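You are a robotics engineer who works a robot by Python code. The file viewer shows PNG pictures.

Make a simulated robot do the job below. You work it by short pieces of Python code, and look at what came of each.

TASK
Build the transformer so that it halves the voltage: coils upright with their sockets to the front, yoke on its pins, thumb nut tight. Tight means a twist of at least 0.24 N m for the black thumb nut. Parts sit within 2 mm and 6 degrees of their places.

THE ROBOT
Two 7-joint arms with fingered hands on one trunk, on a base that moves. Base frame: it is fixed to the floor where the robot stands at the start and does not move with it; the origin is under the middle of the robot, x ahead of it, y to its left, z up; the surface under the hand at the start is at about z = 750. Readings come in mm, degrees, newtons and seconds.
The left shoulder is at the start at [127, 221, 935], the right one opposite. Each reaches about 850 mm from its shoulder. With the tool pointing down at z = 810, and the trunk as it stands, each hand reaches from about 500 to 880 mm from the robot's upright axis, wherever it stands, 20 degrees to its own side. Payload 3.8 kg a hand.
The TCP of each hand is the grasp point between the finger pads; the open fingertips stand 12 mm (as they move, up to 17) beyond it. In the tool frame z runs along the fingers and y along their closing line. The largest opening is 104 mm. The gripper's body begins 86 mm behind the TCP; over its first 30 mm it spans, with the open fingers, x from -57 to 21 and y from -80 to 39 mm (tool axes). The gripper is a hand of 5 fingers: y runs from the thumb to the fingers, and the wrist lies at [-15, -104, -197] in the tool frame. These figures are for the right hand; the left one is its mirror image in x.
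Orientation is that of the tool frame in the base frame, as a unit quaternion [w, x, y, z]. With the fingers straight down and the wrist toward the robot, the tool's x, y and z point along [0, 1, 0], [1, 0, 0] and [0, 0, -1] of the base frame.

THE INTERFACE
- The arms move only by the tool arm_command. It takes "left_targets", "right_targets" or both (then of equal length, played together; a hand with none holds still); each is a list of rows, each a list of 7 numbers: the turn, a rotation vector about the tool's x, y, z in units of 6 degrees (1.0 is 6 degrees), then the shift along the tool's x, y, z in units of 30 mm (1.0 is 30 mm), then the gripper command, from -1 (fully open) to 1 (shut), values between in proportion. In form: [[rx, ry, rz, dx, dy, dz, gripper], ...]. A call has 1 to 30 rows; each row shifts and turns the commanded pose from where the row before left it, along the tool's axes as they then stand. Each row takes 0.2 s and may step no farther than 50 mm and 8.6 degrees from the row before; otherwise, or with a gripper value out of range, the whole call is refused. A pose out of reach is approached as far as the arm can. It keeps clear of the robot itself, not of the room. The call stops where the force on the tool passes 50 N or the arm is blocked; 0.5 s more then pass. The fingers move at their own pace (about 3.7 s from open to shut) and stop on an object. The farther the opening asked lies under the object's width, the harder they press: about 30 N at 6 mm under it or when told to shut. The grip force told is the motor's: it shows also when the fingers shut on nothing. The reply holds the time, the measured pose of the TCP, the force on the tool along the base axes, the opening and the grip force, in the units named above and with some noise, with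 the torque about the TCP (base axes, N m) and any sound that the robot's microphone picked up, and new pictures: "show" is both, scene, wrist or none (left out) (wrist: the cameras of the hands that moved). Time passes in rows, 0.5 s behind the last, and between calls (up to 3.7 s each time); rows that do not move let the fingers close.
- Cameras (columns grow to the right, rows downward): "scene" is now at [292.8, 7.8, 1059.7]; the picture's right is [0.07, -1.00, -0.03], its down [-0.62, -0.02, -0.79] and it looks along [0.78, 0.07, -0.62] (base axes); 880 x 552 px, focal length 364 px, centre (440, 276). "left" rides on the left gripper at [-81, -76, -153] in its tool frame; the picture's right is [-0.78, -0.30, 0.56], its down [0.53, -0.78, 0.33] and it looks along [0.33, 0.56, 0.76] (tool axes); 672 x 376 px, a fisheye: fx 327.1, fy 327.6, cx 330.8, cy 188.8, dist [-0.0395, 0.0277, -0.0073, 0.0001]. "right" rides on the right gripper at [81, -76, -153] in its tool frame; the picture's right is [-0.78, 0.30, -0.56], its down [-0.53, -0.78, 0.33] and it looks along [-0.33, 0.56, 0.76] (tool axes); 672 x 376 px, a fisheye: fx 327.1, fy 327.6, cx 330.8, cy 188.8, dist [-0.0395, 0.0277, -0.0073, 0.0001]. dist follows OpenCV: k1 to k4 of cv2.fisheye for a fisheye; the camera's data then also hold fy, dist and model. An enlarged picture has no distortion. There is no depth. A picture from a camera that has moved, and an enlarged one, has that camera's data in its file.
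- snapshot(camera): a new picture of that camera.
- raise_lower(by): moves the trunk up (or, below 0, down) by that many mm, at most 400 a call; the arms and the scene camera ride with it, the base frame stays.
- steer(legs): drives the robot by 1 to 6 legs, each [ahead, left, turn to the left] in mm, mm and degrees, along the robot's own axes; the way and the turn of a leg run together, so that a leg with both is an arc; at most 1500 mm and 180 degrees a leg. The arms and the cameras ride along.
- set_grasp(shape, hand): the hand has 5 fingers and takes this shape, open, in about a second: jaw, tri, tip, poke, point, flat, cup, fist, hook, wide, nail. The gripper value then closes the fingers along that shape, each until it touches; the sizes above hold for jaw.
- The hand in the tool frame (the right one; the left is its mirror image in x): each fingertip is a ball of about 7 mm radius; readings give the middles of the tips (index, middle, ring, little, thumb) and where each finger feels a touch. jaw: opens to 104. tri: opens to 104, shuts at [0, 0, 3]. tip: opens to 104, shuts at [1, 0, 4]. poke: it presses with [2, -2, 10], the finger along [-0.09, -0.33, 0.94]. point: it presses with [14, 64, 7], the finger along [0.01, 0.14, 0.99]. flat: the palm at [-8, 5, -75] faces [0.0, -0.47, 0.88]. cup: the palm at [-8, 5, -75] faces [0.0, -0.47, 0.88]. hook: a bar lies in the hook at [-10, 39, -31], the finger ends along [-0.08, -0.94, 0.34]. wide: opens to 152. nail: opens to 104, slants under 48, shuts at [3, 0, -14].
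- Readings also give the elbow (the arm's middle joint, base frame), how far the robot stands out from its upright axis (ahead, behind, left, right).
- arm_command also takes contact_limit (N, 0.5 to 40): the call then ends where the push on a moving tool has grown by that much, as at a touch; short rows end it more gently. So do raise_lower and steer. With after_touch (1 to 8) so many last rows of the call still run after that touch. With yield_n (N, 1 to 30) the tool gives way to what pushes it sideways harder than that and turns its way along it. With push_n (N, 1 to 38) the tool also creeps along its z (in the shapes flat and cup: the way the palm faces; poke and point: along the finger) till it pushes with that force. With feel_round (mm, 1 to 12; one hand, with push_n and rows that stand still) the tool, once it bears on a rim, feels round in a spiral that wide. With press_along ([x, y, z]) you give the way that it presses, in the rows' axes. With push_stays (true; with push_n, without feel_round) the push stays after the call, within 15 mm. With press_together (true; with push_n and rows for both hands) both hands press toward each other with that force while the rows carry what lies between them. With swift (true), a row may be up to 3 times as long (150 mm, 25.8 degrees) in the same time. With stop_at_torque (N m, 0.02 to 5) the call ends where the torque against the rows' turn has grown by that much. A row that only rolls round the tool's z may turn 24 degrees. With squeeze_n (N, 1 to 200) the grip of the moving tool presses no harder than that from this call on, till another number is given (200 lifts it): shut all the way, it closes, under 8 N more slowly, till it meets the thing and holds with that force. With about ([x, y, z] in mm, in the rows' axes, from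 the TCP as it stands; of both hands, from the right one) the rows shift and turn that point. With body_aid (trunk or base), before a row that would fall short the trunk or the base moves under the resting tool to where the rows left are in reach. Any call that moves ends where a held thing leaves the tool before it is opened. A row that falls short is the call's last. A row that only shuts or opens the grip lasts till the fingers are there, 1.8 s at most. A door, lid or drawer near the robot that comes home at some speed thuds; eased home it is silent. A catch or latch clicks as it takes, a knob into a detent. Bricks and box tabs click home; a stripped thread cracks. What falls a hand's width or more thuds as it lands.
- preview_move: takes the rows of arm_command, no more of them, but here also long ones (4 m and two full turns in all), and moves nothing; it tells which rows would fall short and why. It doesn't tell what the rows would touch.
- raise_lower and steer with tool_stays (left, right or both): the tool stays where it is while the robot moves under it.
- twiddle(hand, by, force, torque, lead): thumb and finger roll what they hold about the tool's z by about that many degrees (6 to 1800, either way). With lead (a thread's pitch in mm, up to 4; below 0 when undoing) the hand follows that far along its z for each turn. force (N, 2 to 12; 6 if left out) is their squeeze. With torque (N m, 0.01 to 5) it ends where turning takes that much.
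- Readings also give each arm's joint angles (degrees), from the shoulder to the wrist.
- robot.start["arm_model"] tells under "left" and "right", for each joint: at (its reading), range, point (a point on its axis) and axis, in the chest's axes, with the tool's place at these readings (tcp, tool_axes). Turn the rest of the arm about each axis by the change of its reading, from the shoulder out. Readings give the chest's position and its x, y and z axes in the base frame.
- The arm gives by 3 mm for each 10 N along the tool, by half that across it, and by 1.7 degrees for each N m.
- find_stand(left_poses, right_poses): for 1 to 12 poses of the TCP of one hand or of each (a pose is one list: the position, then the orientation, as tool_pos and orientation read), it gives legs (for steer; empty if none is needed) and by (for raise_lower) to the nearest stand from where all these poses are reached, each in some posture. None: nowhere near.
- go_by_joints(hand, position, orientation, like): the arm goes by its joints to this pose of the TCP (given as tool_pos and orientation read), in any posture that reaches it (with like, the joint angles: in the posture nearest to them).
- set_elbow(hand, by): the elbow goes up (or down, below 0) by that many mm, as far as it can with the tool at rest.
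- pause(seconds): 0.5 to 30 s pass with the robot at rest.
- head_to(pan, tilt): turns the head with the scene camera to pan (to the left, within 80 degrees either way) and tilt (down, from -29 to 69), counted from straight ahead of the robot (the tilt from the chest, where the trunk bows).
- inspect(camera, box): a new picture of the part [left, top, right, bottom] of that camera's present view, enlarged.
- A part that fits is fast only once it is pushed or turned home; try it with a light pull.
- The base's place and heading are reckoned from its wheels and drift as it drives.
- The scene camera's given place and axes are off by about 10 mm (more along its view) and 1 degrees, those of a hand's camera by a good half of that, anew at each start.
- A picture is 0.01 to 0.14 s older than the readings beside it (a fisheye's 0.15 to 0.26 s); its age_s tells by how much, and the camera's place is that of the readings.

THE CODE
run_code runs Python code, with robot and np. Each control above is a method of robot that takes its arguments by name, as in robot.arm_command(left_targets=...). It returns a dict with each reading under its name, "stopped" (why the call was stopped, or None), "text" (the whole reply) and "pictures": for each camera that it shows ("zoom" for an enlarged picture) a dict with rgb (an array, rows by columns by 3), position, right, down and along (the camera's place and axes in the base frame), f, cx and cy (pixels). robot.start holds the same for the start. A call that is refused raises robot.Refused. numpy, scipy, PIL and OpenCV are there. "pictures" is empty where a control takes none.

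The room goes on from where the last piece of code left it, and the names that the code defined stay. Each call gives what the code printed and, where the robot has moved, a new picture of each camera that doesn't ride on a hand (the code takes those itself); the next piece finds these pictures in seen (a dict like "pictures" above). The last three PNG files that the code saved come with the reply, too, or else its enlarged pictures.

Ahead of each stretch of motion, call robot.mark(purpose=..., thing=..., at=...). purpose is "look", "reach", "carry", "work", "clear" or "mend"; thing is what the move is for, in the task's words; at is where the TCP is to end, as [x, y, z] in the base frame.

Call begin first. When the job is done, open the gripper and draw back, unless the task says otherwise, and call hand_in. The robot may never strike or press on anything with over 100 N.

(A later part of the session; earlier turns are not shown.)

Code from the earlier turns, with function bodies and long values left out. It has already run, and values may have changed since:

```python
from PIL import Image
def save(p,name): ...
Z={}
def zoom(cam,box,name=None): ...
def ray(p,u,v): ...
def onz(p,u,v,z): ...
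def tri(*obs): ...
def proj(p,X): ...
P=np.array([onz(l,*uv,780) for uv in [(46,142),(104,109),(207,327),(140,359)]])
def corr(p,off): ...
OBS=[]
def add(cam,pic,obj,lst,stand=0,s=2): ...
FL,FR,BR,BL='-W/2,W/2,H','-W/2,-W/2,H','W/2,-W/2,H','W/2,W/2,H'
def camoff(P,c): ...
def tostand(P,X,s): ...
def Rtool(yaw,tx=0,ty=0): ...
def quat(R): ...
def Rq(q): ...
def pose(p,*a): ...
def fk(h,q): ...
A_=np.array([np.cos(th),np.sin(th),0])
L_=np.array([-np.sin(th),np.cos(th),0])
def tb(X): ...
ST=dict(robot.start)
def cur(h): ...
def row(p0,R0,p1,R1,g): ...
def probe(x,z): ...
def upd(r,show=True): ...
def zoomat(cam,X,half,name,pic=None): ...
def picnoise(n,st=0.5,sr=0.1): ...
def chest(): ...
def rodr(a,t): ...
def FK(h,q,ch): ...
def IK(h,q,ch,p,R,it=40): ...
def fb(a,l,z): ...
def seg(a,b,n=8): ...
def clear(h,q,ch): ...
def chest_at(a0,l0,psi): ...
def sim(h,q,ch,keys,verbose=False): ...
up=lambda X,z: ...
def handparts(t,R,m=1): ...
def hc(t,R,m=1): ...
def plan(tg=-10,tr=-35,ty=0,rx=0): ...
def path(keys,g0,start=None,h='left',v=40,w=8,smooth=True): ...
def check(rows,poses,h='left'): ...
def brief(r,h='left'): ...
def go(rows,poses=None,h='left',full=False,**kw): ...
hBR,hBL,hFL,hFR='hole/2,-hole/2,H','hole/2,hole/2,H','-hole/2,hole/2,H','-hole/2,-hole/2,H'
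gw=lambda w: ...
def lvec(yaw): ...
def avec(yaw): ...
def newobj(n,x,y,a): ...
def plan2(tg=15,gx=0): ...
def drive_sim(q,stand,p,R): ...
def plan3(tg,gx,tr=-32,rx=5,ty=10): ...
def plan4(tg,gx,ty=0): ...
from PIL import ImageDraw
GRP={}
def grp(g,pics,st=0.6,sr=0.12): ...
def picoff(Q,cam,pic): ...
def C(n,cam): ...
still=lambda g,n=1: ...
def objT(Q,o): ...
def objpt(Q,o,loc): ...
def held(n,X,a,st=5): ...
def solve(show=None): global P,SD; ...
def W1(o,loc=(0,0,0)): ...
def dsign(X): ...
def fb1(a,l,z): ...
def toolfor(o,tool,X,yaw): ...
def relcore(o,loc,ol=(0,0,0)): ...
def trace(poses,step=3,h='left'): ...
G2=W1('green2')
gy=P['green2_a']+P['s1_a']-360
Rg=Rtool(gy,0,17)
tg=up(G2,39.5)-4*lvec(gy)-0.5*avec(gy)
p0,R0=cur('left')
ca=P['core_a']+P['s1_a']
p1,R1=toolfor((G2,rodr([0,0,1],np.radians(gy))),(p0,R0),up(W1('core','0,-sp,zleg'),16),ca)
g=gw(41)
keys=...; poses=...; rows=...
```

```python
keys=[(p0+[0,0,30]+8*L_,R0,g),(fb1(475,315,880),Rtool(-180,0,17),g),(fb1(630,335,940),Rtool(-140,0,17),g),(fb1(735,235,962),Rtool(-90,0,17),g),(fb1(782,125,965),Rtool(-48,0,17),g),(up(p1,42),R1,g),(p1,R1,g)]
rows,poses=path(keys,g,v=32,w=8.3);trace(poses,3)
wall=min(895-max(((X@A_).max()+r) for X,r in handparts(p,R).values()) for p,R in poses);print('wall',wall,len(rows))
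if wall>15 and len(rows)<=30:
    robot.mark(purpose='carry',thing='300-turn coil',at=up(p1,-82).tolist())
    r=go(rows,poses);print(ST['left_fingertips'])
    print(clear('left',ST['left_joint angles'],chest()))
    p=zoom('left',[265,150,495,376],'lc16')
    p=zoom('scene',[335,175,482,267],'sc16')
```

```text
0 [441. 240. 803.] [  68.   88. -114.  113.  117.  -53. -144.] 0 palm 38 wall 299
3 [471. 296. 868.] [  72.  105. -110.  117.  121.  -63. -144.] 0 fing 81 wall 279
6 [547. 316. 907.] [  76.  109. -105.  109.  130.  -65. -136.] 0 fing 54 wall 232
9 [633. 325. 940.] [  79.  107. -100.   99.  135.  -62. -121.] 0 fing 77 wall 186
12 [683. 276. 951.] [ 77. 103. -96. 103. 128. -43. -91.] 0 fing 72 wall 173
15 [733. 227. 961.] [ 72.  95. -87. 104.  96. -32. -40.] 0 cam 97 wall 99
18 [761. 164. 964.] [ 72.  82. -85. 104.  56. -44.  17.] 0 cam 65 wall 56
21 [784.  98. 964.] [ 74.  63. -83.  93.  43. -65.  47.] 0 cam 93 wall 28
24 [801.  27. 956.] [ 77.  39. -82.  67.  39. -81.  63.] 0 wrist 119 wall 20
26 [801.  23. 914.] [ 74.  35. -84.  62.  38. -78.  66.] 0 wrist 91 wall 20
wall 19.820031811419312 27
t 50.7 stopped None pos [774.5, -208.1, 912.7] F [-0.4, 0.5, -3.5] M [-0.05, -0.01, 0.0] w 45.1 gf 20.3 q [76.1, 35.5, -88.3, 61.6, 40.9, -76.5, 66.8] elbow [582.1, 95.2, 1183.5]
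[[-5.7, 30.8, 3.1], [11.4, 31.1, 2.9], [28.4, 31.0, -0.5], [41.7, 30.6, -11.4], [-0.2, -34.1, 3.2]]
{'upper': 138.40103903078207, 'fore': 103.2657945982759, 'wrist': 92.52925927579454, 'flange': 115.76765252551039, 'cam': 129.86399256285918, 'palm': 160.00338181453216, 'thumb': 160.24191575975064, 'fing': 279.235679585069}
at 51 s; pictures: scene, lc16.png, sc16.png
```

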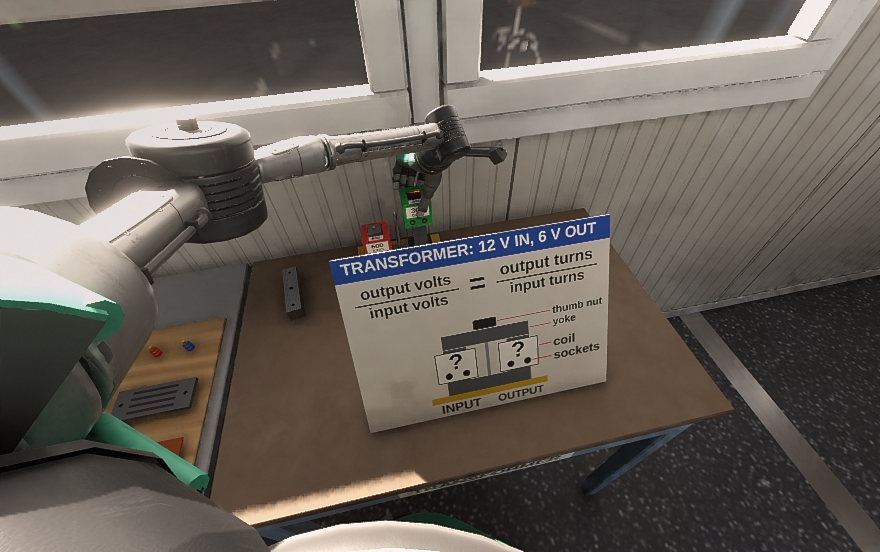

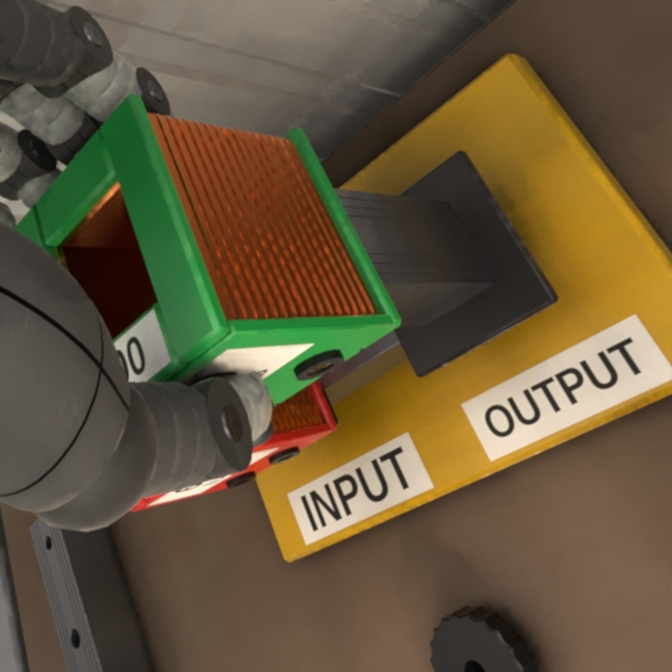

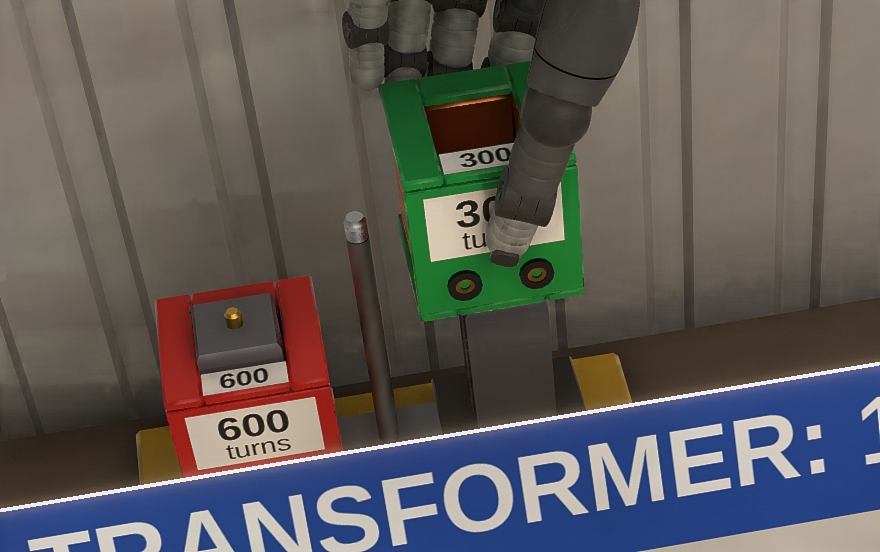

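```python
grp('L16',['lc16']);grp('S16',['sc16'])
held('h16',[775,-206,876],-18)
add('left','lc16','core',[('-sh/2,-sp+sh/2,zsh',(416,376)),('-sh/2,-sp-sh/2,zsh',(554,300)),('sh/2,-sp-sh/2,zsh',(461,150)),('-pf,pl,zp',(287,562)),('pb,-pl,zp',(510,52)),('-leg/2,-sp-leg/2,zsh',(497,281)),('leg/2,-sp-leg/2,zsh',(450,201)),('-leg/2,-sp+leg/2,zsh',(420,327))],stand=1,s=1.5)
add('left','lc16','h16',[(BR,(131,94)),(FR,(220,332)),('-W/2,-W/2,0',(402,324)),('W/2,-W/2,0',(299,127)),(hBR,(116,179)),(hBL,(49,251)),(hFR,(156,304))],s=2)
add('scene','sc16','h16',[(BL,(378,85)),(FL,(402,184)),('-W/2,-W/2,0',(585,294)),('-W/2,W/2,0',(423,322)),(hBL,(423,105))],s=2)
add('scene','sc16','core',[('0,sp,zpin',(233,312)),('0,0,zstud',(355,217)),('pb,-pl,zp',(617,352)),('pb,pl,zp',(136,431))],stand=1,s=1.5)
solve('s1_|h16')
print(relcore('h16','0,-sp,zleg'))
def box(o,x0,x1,y0,y1,z0,z1,st=1):
    pts=[[ (tostand(P,objpt(P,o,(x,y,z)),st)) for x,y in [(x0,y0),(x1,y0),(x1,y1),(x0,y1)]] for z in (z0,z1)]
    return [(pts[k][i],pts[k][(i+1)%4]) for k in (0,1) for i in range(4)]+[(pts[0][i],pts[1][i]) for i in range(4)]
def overlay(pic,cam,sets,name,sc=1.5):
    im=Image.fromarray(Z[pic]['rgb']);im=im.resize((int(im.width*sc),int(im.height*sc)),Image.LANCZOS);d=ImageDraw.Draw(im);c=C(pic,cam)
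    for col,ls in sets:
        for a,b in ls: d.line([tuple(v) for v in proj(c,[a,b])*sc],fill=col)
    im.save(name)
l2=P['leg']/2;w2=P['W']/2;sp=P['sp']
sets=[('cyan',box('core',-l2,l2,-sp-l2,-sp+l2,P['zsh'],P['zleg'])),('yellow',box('h16',-w2,w2,-w2,w2,0,P['H'],0))]
overlay('lc16','left',sets,'o1.png');overlay('sc16','scene',sets,'o2.png')
```

```text
s1_x=-1.79(0.9), s1_y=-9.95(0.8), s1_a=-1.08(0.1), h16_x=774.02(0.8), h16_y=-201.16(0.7), h16_a=-16.74(0.4), h16_z=875.78(1.0), h16_p=0.60(0.4), h16_r=0.10(0.4)
rms 0.6944786093516283
('left', 'lc16', 1, 'core', '-leg/2,-sp+leg/2,zsh', (420, 327), 1.5) [ 7.3 -3.8]
(array([-3. ,  3.5, 14.5]), np.float64(1.16), np.float64(0.6), np.float64(0.1))
at 51 s; pictures: o1.png, o2.png
```

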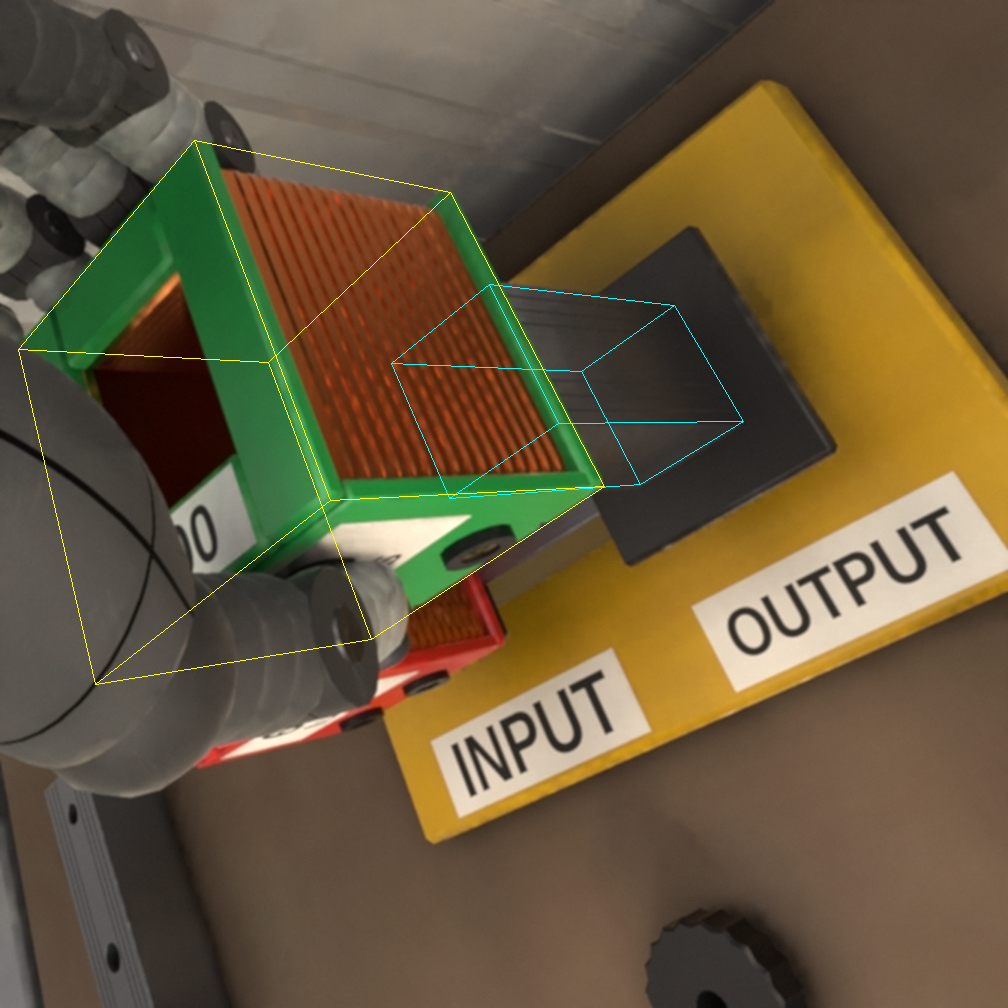

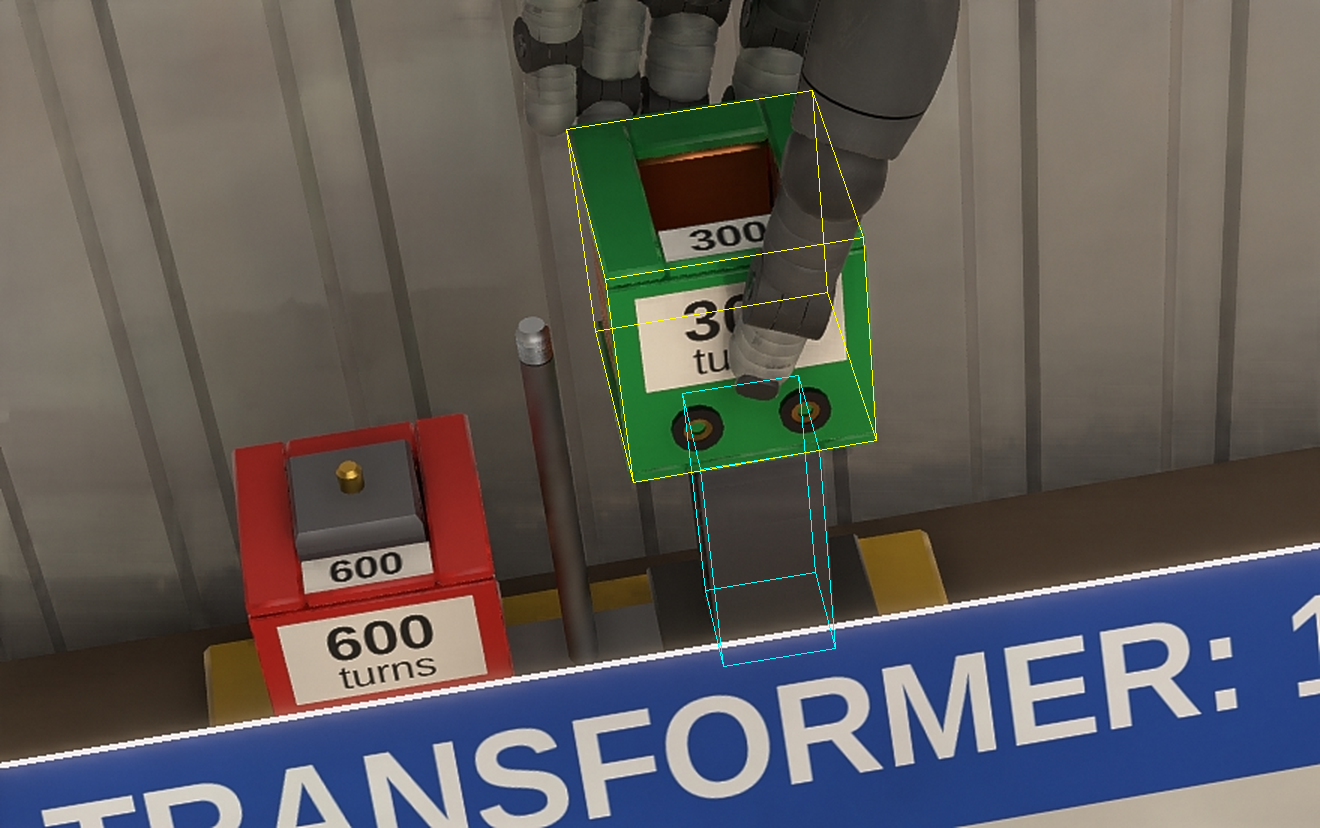

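```python
OBS[:]=[o for o in OBS if not (o[1]=='lc16' and o[5]==(420,327))]
ca=P['core_a']+P['s1_a']
p1,R1=toolfor('h16',cur('left'),up(W1('core','0,-sp,zleg'),8)+0.2*avec(ca),ca)
rows,poses=path([(p1,R1,g),(up(p1,-78),R1,g)],g,v=4.8,smooth=False)
check(rows,poses)
r=go(rows,poses,contact_limit=6);print(p1,clear('left',ST['left_joint angles'],chest()))
p=zoom('left',[265,150,495,376],'lc17')
p=zoom('scene',[335,175,482,267],'sc17')
```

```text
18 rows; sign clearance (43, 'fore') q [ 69.  27. -90.  47.  38. -65.  69.] | every row is in reach
left fingertips at the last pose, as now bent (base frame): [[804.0, -226.0, 821.0], [809.0, -211.0, 826.0], [814.0, -198.0, 835.0], [818.0, -188.0, 850.0], [744.0, -200.0, 824.0]]
t 52.2 stopped stopped in row 5 (left hand): the force on the tool changed by as much as was asked; the commanded pose now lies on the row's line, as far along as the tool got pos [778.0, -211.9, 899.3] F [-0.1, -0.6, -3.1] M [-0.01, 0.04, -0.02] w 45.6 gf 20.6 q [74.8, 34.1, -88.1, 58.9, 39.8, -73.8, 66.1] elbow [577.9, 82.7, 1181.0]
[ 776.  -212.2  906.2] {'upper': 130.79150153771627, 'fore': 93.91370377240922, 'wrist': 87.61456426957616, 'flange': 110.47301576551155, 'cam': 129.0684382012522, 'palm': 163.2413374656012, 'thumb': 165.52984175002504, 'fing': 286.213751830655}
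at 52 s; pictures: scene, lc17.png, sc17.png
```

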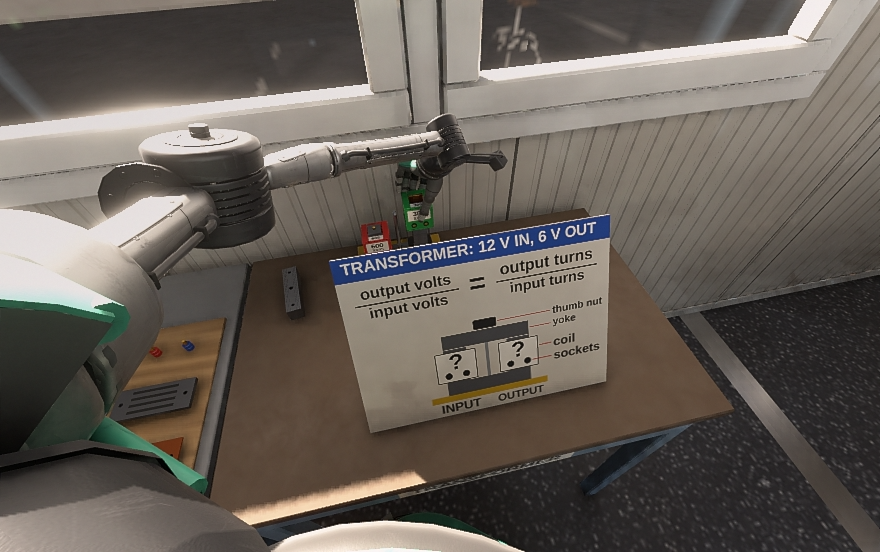

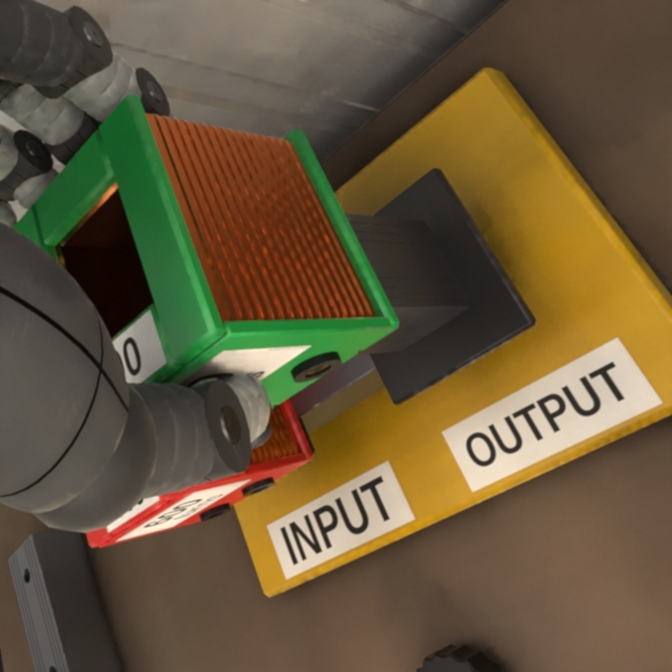

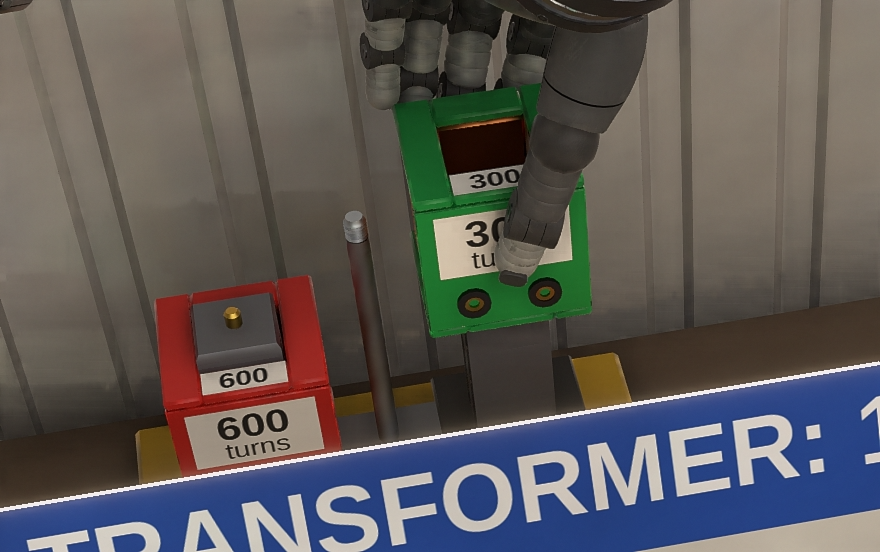

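```python
print(r['text'][:420])
grp('L17',['lc17'],1.0);GRP['sc17']='S16'
held('h17',[775,-206,862],-18)
add('left','lc17','core',[('-sh/2,-sp+sh/2,zsh',(394,404)),('-sh/2,-sp-sh/2,zsh',(533,323)),('sh/2,-sp-sh/2,zsh',(435,167)),('-pf,pl,zp',(268,597)),('pb,-pl,zp',(487,66)),('-leg/2,-sp-leg/2,zsh',(472,305))],stand=1,s=1.5)
add('left','lc17','h17',[(BR,(127,95)),(FR,(215,334)),('-W/2,-W/2,0',(400,326)),('W/2,-W/2,0',(298,128)),(hBR,(112,180)),(hBL,(48,252)),(hFR,(152,305))],s=2)
add('scene','sc17','h17',[(BL,(393,106)),(FL,(413,203)),('-W/2,-W/2,0',(593,313)),('-W/2,W/2,0',(432,339)),(hBL,(436,126))],s=2)
add('scene','sc17','core',[('0,sp,zpin',(233,312)),('0,0,zstud',(355,217))],stand=1,s=1.5)
solve('s1_|h17')
print(relcore('h17','0,-sp,zleg'))
sets=[('cyan',box('core',-l2,l2,-sp-l2,-sp+l2,P['zsh'],P['zleg'])),('yellow',box('h17',-w2,w2,-w2,w2,0,P['H'],0))]
overlay('lc17','left',sets,'o1.png')
```

```text
time: 52.2
left_tool_pos: [778.0, -211.9, 899.3]
left_orientation: [-0.089, 0.805, 0.573, 0.121]
left_contact_force: [-0.1, -0.6, -3.1]
left_moment: [-0.01, 0.04, -0.02]
left_gripper_width: 45.6
left_finger_force: 20.6
left_shape: jaw
left_fingertips: [[-5.7, 30.8, 3.1], [11.4, 31.1, 2.9], [27.6, 30.8, -0.1], [40.9, 31.6, -12.5], [-0.2, -34.1, 3.2]]
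left_touch: [[-5.9, 25.0, 4.7], [10.5, 26.2, 3.3], [27.7, 26.2, 0.5]
s1_x=-1.74(0.9), s1_y=-9.94(0.8), s1_a=-1.07(0.1), h17_x=777.84(0.8), h17_y=-206.36(0.7), h17_a=-18.13(0.4), h17_z=862.60(1.0), h17_p=0.52(0.4), h17_r=-0.33(0.4)
rms 0.6521336179487868
(array([ 2.2, -0.4,  1.4]), np.float64(-0.23), np.float64(0.52), np.float64(-0.33))
at 52 s; pictures: o1.png
```

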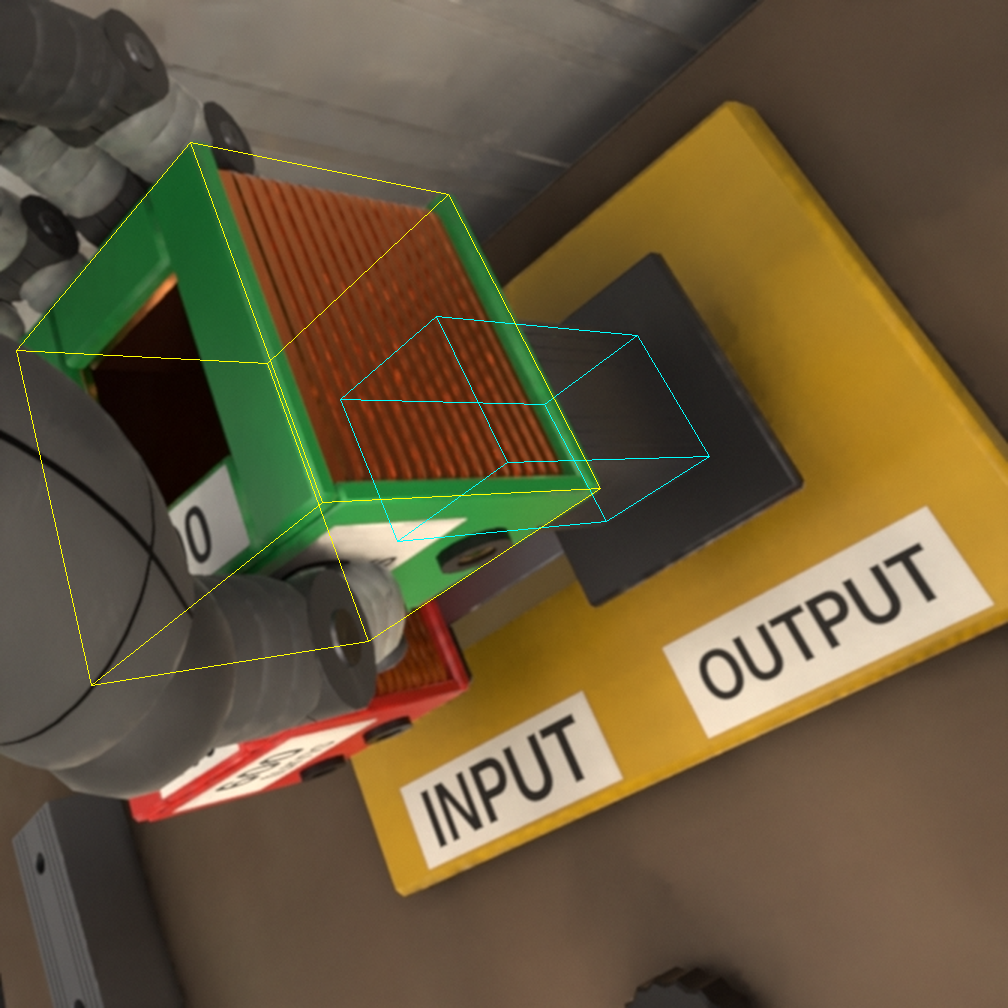

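```python
ca=P['core_a']+P['s1_a']
p1,R1=toolfor('h17',cur('left'),up(W1('core','0,-sp,zleg'),1.8),ca)
rows0,poses0=path([(p1,R1,g)],g,v=1.3,smooth=False)
rows,poses=path([(up(p1,-71),R1,g)],g,start=(p1,R1),v=4.8)
r=go(rows0+rows,poses,contact_limit=6);print(p1,clear('left',ST['left_joint angles'],chest()))
p=zoom('left',[265,150,495,376],'lc18')
p=zoom('scene',[335,175,482,267],'sc18')
```

```text
t 56.5 stopped stopped in row 18 (left hand): the force on the tool changed by as much as was asked; the commanded pose now lies on the row's line, as far along as the tool got pos [775.0, -210.6, 833.3] F [0.2, 1.3, -2.1] M [-0.03, 0.04, -0.02] w 45.2 gf 21.8 q [68.6, 28.5, -88.4, 49.3, 35.8, -66.9, 68.8] elbow [558.0, 68.5, 1148.4]
[ 775.7 -210.9  899.7] {'upper': 100.45684875560747, 'fore': 44.04608803119778, 'wrist': 66.24998364423973, 'flange': 83.17114202051346, 'cam': 132.0735978907575, 'palm': 168.4486143104378, 'thumb': 183.0519344785287, 'fing': 300.4116101323058}
at 57 s; pictures: scene, lc18.png, sc18.png
```

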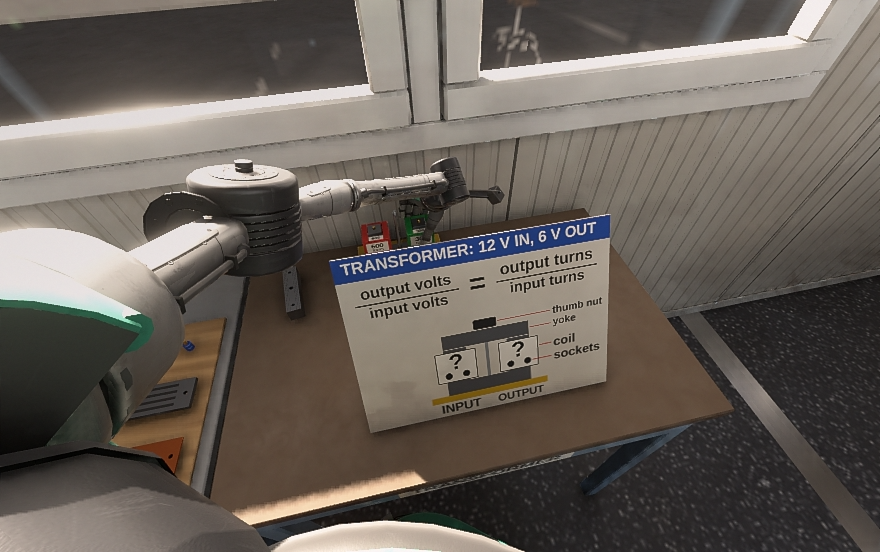

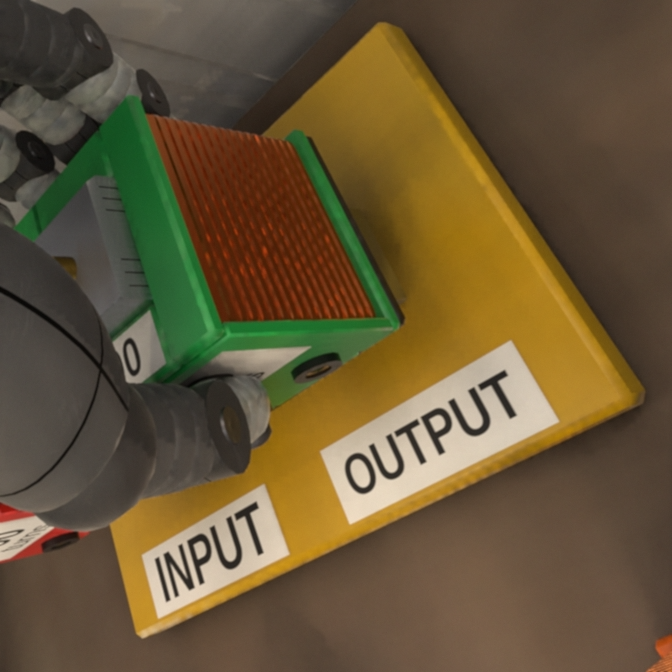

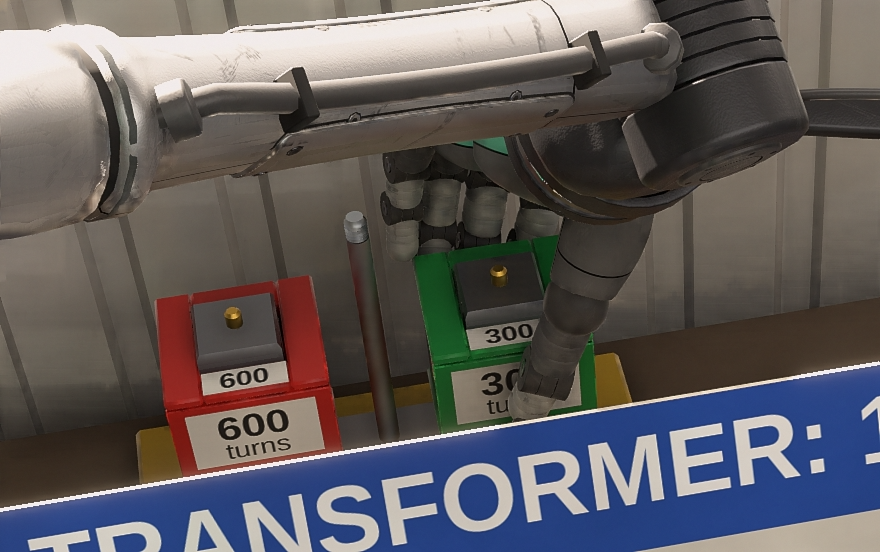

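```python
YK=W1('yoke');yy=P['yoke_a']+P['s1_a'];Ry=Rtool(yy,0,0);ty_=up(YK,16)-2*lvec(yy)
p0,R0=cur('left')
keys=[(up(p0,85),R0,gw(76)),(fb1(790,110,940),Rtool(-45,0,10),gw(72)),(fb1(760,250,915),Rtool(-88,0,3),gw(68)),(up(ty_,62),Ry,gw(64))]
rows,poses=path(keys,gw(76),v=32,w=8.3);trace(poses+[(up(ty_,30),Ry),(ty_,Ry)],2);check(rows,poses)
robot.mark(purpose='clear',thing='300-turn coil',at=up(p0,85).tolist())
r=go(still(gw(76))+rows[:0])
```

```text
0 [803.  22. 849.] [ 70.  30. -88.  52.  36. -69.  69.] 0 fore 54 wall 18
2 [803.  22. 913.] [ 75.  35. -87.  62.  38. -76.  67.] 0 wrist 88 wall 18
4 [795.  64. 930.] [ 74.  53. -85.  81.  41. -66.  57.] 0 wrist 95 wall 18
6 [787. 112. 937.] [ 72.  68. -85.  91.  51. -51.  39.] 0 cam 89 wall 23
8 [776. 165. 928.] [ 71.  78. -86.  92.  74. -37.   7.] 0 cam 76 wall 36
10 [766. 218. 919.] [ 67.  84. -85.  86. 110. -36. -41.] 0 cam 94 wall 53
12 [759. 266. 886.] [ 62.  83. -86.  75. 132. -42. -72.] 0 cam 140 wall 66
14 [754. 310. 841.] [ 56.  79. -86.  62. 145. -50. -92.] 0 cam 191 wall 74
16 [753. 321. 798.] [  51.   72.  -86.   50.  152.  -52. -102.] 0 cam 210 wall 76
17 [753. 321. 768.] [  48.   66.  -86.   42.  155.  -54. -106.] 0 cam 217 wall 76
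16 rows; sign clearance (54, 'fore') q [ 54.  77. -86.  57. 148. -52. -97.] | every row is in reach
left fingertips at the last pose, as now bent (base frame): [[801.0, 60.0, 826.0], [818.0, 57.0, 826.0], [835.0, 54.0, 830.0], [849.0, 51.0, 842.0], [819.0, 122.0, 827.0]]
t 57.9 stopped None pos [775.0, -211.2, 831.4] F [-0.2, 0.3, -0.8] M [0.0, 0.02, 0.01] w 78.3 gf 0.2 q [68.5, 28.5, -88.5, 49.3, 35.6, -66.9, 69.0] elbow [559.6, 71.2, 1148.9]
at 58 s; pictures: scene
```

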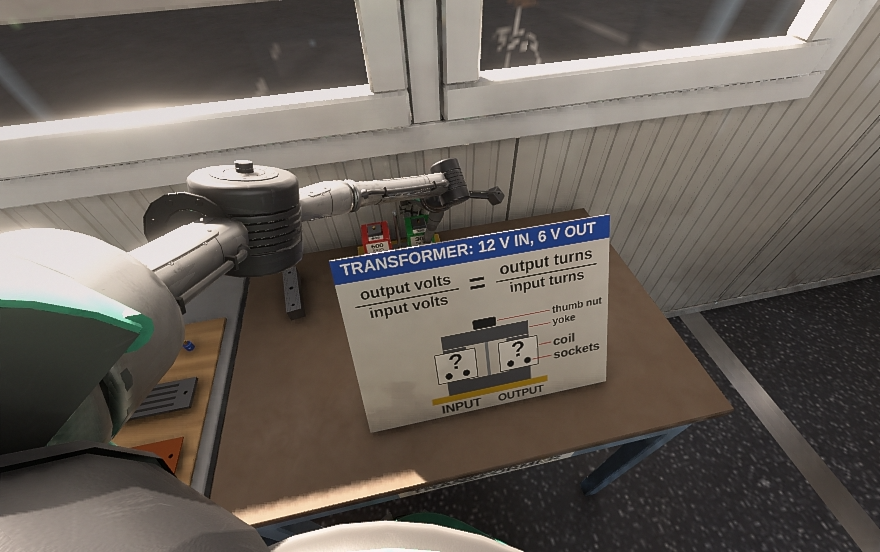

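```python
p0,R0=cur('left')
keys=[(up(p0,90),R0,gw(76)),(fb1(788,110,942),Rtool(-45,0,10),gw(72)),(fb1(760,250,915),Rtool(-88,0,3),gw(68)),(up(ty_,62),Ry,gw(64))]
rows,poses=path(keys,gw(76),v=32,w=8.3)
robot.mark(purpose='reach',thing='yoke',at=ty_.tolist())
r=go(rows,poses)
p=zoomat('left',up(YK,25),110,'ly19')
print(proj(C('ly19','left'),[W1('yoke',c) for c in ('0,-sp,yH','0,0,yH','0,sp,yH')]))
p=zoom('scene',[335,175,482,267],'sc19')
```

```text
t 61.7 stopped None pos [810.0, 92.5, 831.0] F [-0.3, 0.0, -0.2] M [-0.02, 0.0, -0.01] w 64.9 gf 0.1 q [49.5, 77.2, -80.5, 57.7, 145.9, -53.1, -95.7] elbow [587.6, 311.6, 1198.4]
[[456.7 199.1]
 [302.8 285.7]
 [168.9 361. ]]
at 62 s; pictures: scene, ly19.png, sc19.png
```

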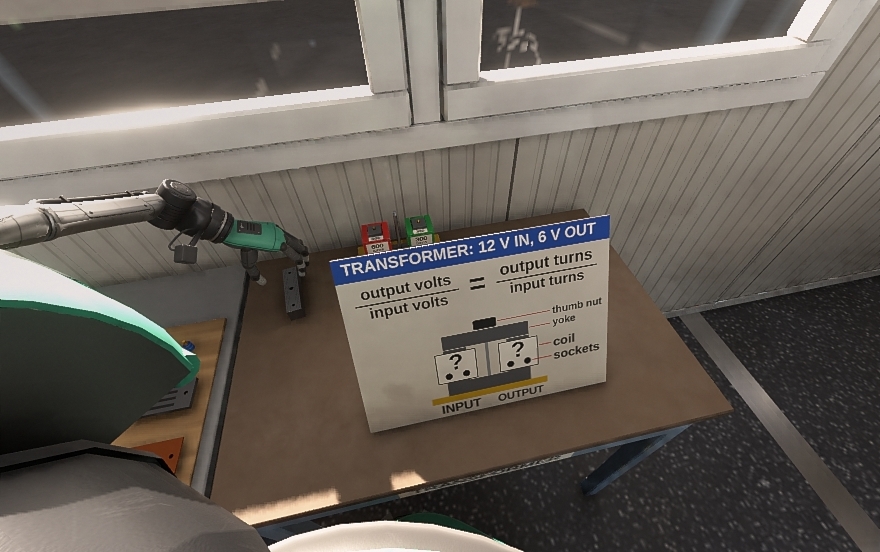

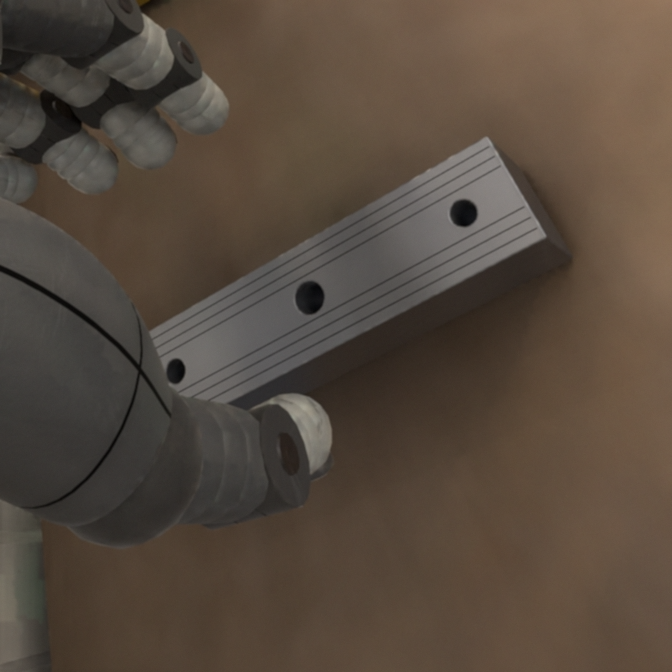

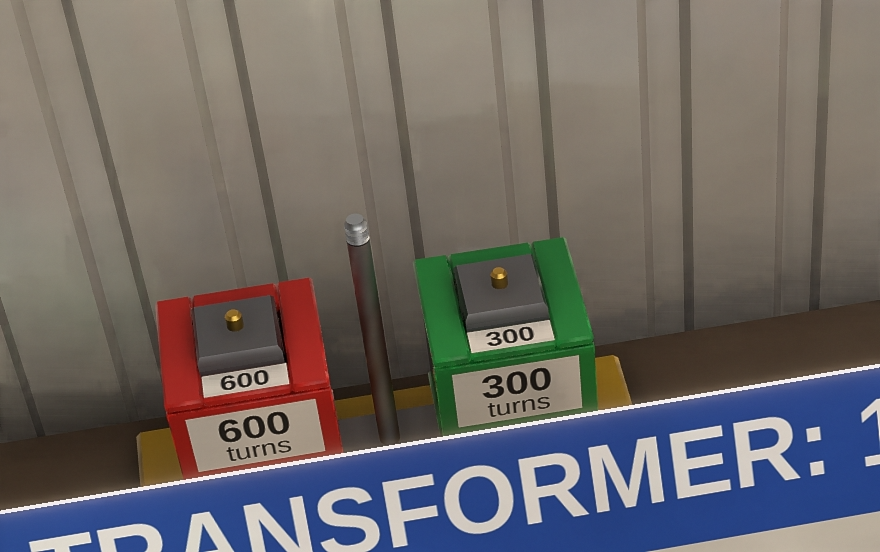

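```python
grp('L19',['ly19'],1.0)
add('left','ly19','yoke',[('0,-sp,yH',(464,213)),('0,0,yH',(309.5,297.5)),('0,sp,yH',(175.5,371)),('yW/2,-yL/2,yH',(487,136)),('-yW/2,-yL/2,yH',(547,236)),('-yW/2,-yL/2,0',(573,260))],stand=1,s=1.5)
solve('s1_|yoke|y|left|zt')
print(np.array([P[f'@L19.{i}'] for i in range(6)]),W1('yoke'),YK)
c=C('ly19','left');zz=P['zt']+P['yH']
print('mid hole',np.linalg.norm(onz(c,309,281,zz)-onz(c,310,314,zz)),'pin hole',np.linalg.norm(onz(c,464,199,zz)-onz(c,464,227,zz)))
c=C('lc12','left');print('stud',np.linalg.norm(onz(c,370,105,893)-onz(c,413,113,893)),'pin',np.linalg.norm(onz(c,160,238,865)-onz(c,185,238,865)))
def readframe(pic,cam,X):
    a=C(pic,cam);b=corr(Z[pic],camoff(P,cam));Ba=np.stack([a['right'],a['down'],a['along']],1);Bb=np.stack([b['right'],b['down'],b['along']],1)
    return b['position']+Bb@Ba.T@(X-a['position'])
print(readframe('ly19','left',W1('yoke')))
```

```text
zt=751.36(1.0), yL=125.54(0.6), yW=29.52(0.3), yH=29.37(0.5), yoke_x=815.64(1.0), yoke_y=102.23(0.8), yoke_a=-98.87(0.2), left0=-2.58(0.6), left1=-2.19(0.6), left2=4.56(0.8), left3=-0.11(0.1), left4=0.56(0.1), left5=0.33(0.1), s1_x=-1.88(0.8), s1_y=-9.79(0.8), s1_a=-1.08(0.1)
rms 0.6522958365528554
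[-1.  -1.9 -0.4  0.1 -0.1 -0.1] [815.7  90.2 751.4] [815.2  89.6 751.6]
mid hole 8.816389894180098 pin hole 7.185323172570791
stud 8.856141116792822 pin 5.692756690733295
[816.3  92.1 749.7]
at 62 s; pictures: none, as the robot has not moved
```

```python
YK=readframe('ly19','left',W1('yoke'));yy=P['yoke_a']+P['s1_a'];Ry=Rtool(yy,0,0);ty_=up(YK,16.5)-3*lvec(yy)+0.7*avec(yy)
robot.mark(purpose='reach',thing='yoke',at=ty_.tolist())
rows,poses=path([(up(ty_,35),Ry,gw(60)),(ty_,Ry,gw(50))],gw(64),v=14)
check(rows,poses)
r=go(rows,poses);print(ty_,ST['left_fingertips'])
p=zoomat('left',up(YK,25),125,'ly20')
```

```text
6 rows; sign clearance (207, 'cam') q [  45.   65.  -80.   41.  151.  -55. -105.] | every row is in reach
left fingertips at the last pose, as now bent (base frame): [[803.0, 52.0, 763.0], [819.0, 49.0, 763.0], [835.0, 45.0, 767.0], [850.0, 40.0, 780.0], [822.0, 129.0, 764.0]]
t 63.3 stopped None pos [813.7, 91.1, 765.5] F [-0.3, -0.3, 0.3] M [-0.02, 0.0, 0.02] w 50.1 gf 0.1 q [39.5, 65.2, -69.7, 41.7, 144.1, -55.0, -102.7] elbow [585.1, 276.8, 1144.3]
[813.2  91.9 766.2] [[-6.0, 30.7, 3.9], [11.5, 32.1, 4.7], [26.7, 33.0, 1.7], [42.8, 34.7, -11.4], [0.1, -33.3, 3.2]]
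at 63 s; pictures: scene, ly20.png
```

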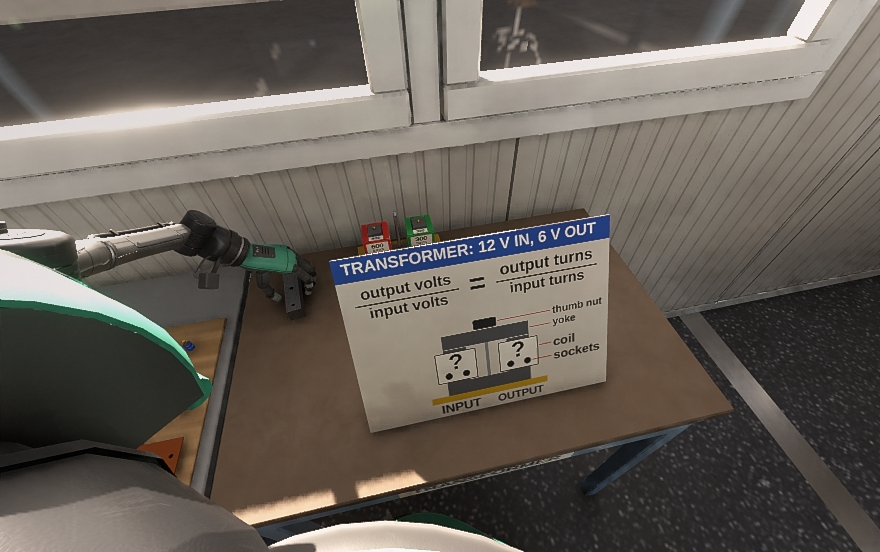

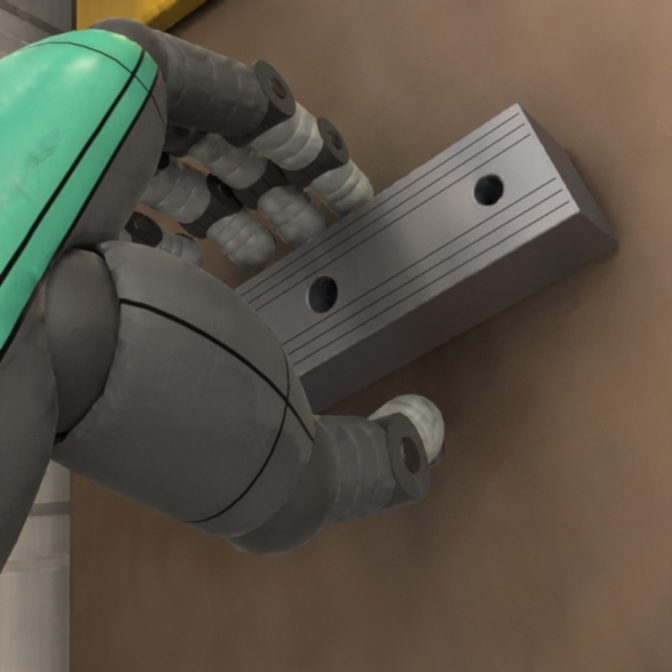

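```python
g=gw(14)
r=go(still(g),squeeze_n=35);print(ST['left_fingertips'],ST.get('left_touch'))
p=zoomat('left',up(YK,25),125,'ly21')
p0,R0=cur('left');ca=P['core_a']+P['s1_a']
p1,R1=toolfor((YK,rodr([0,0,1],np.radians(yy))),(p0,R0),up(W1('core','0,0,zstud'),9),ca)
keys=[(up(p0,50),R0,g),(fb1(755,285,890),Rtool(-90,0,0),g),(fb1(775,190,935),Rtool(-62,0,0),g),(up(p1,14),R1,g),(p1,R1,g)]
rows,poses=path(keys,g,v=26,w=7);trace(poses+[(up(p1,-25),R1),(up(p1,-48),R1)],2);check(rows,poses)
```

```text
t 64.6 stopped None pos [813.6, 90.8, 765.7] F [1.0, 0.0, -0.5] M [0.03, 0.03, -0.12] w 22.6 gf 29.7 q [39.7, 65.2, -69.8, 41.7, 144.0, -55.1, -102.8] elbow [585.1, 276.8, 1144.3]
[[-6.3, 19.4, 4.0], [11.7, 19.4, 4.2], [28.1, 18.0, 0.1], [42.3, 18.0, -11.8], [-1.1, -19.4, 2.1]] [[-6.3, 15.1, 4.0], [10.5, 14.4, 3.4], [28.9, 14.3, 0.1], [43.3, 12.8, -11.7], [-0.8, -14.3, 1.8]]
0 [753. 322. 778.] [  40.   68.  -70.   45.  144.  -54. -101.] 0 cam 214 wall 76
2 [753. 315. 826.] [ 42.  76. -71.  58. 141. -52. -92.] 0 cam 197 wall 74
4 [756. 288. 868.] [ 47.  82. -71.  70. 135. -47. -78.] 0 cam 162 wall 68
6 [762. 253. 900.] [ 51.  84. -71.  79. 123. -40. -56.] 0 cam 123 wall 56
8 [770. 208. 921.] [ 56.  83. -72.  86. 100. -36. -22.] 0 cam 91 wall 40
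10 [779. 168. 935.] [ 60.  79. -73.  90.  76. -39.  12.] 0 cam 99 wall 29
12 [788. 136. 937.] [ 62.  73. -73.  91.  59. -47.  38.] 0 cam 111 wall 20
14 [797. 104. 938.] [ 64.  65. -73.  88.  48. -57.  57.] 0 wrist 112 wall 16
16 [805.  74. 938.] [ 66.  55. -73.  81.  42. -68.  70.] 0 wrist 113 wall 16
18 [805.  74. 900.] [ 64.  53. -74.  78.  40. -63.  71.] 0 wrist 90 wall 16
19 [805.  74. 877.] [ 62.  52. -75.  75.  38. -61.  73.] 0 fore 76 wall 16
18 rows; sign clearance (91, 'cam') q [ 65.  55. -73.  80.  41. -66.  70.] | every row is in reach
left fingertips at the last pose, as now bent (base frame): [[811.0, -175.0, 922.0], [816.0, -159.0, 922.0], [820.0, -143.0, 926.0], [825.0, -128.0, 938.0], [775.0, -159.0, 924.0]]
at 65 s; pictures: scene, ly21.png
```

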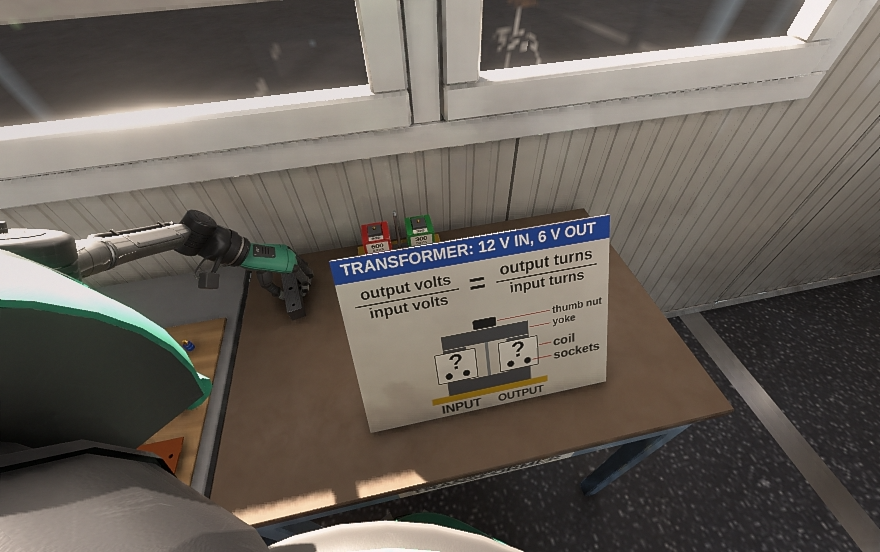

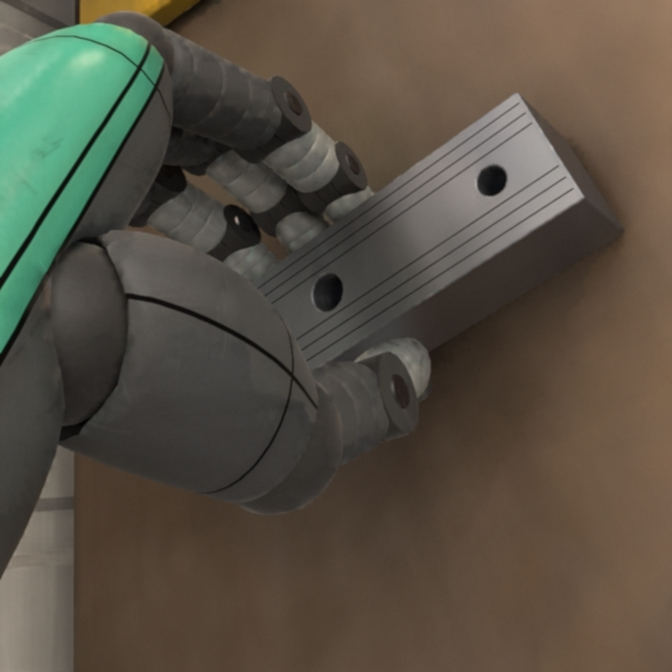

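```python
robot.mark(purpose='carry',thing='yoke',at=up(p1,-48).tolist())
r=go(rows,poses);print(p1,ST['left_fingertips'])
p=zoom('left',[265,150,495,376],'lc22')
p=zoom('scene',[330,165,477,257],'sc22')
```

```text
t 69.4 stopped None pos [794.9, -162.5, 927.0] F [0.2, 0.3, -8.7] M [-0.01, 0.0, 0.03] w 20.0 gf 30.3 q [64.3, 54.3, -71.0, 79.3, 41.1, -66.4, 68.6] elbow [601.7, 191.6, 1176.6]
[ 792.1 -162.3  925.1] [[-7.2, 18.5, 3.3], [11.0, 17.9, 4.1], [26.6, 17.8, 0.8], [41.5, 17.3, -11.9], [-0.9, -20.0, 2.4]]
at 69 s; pictures: scene, lc22.png, sc22.png
```

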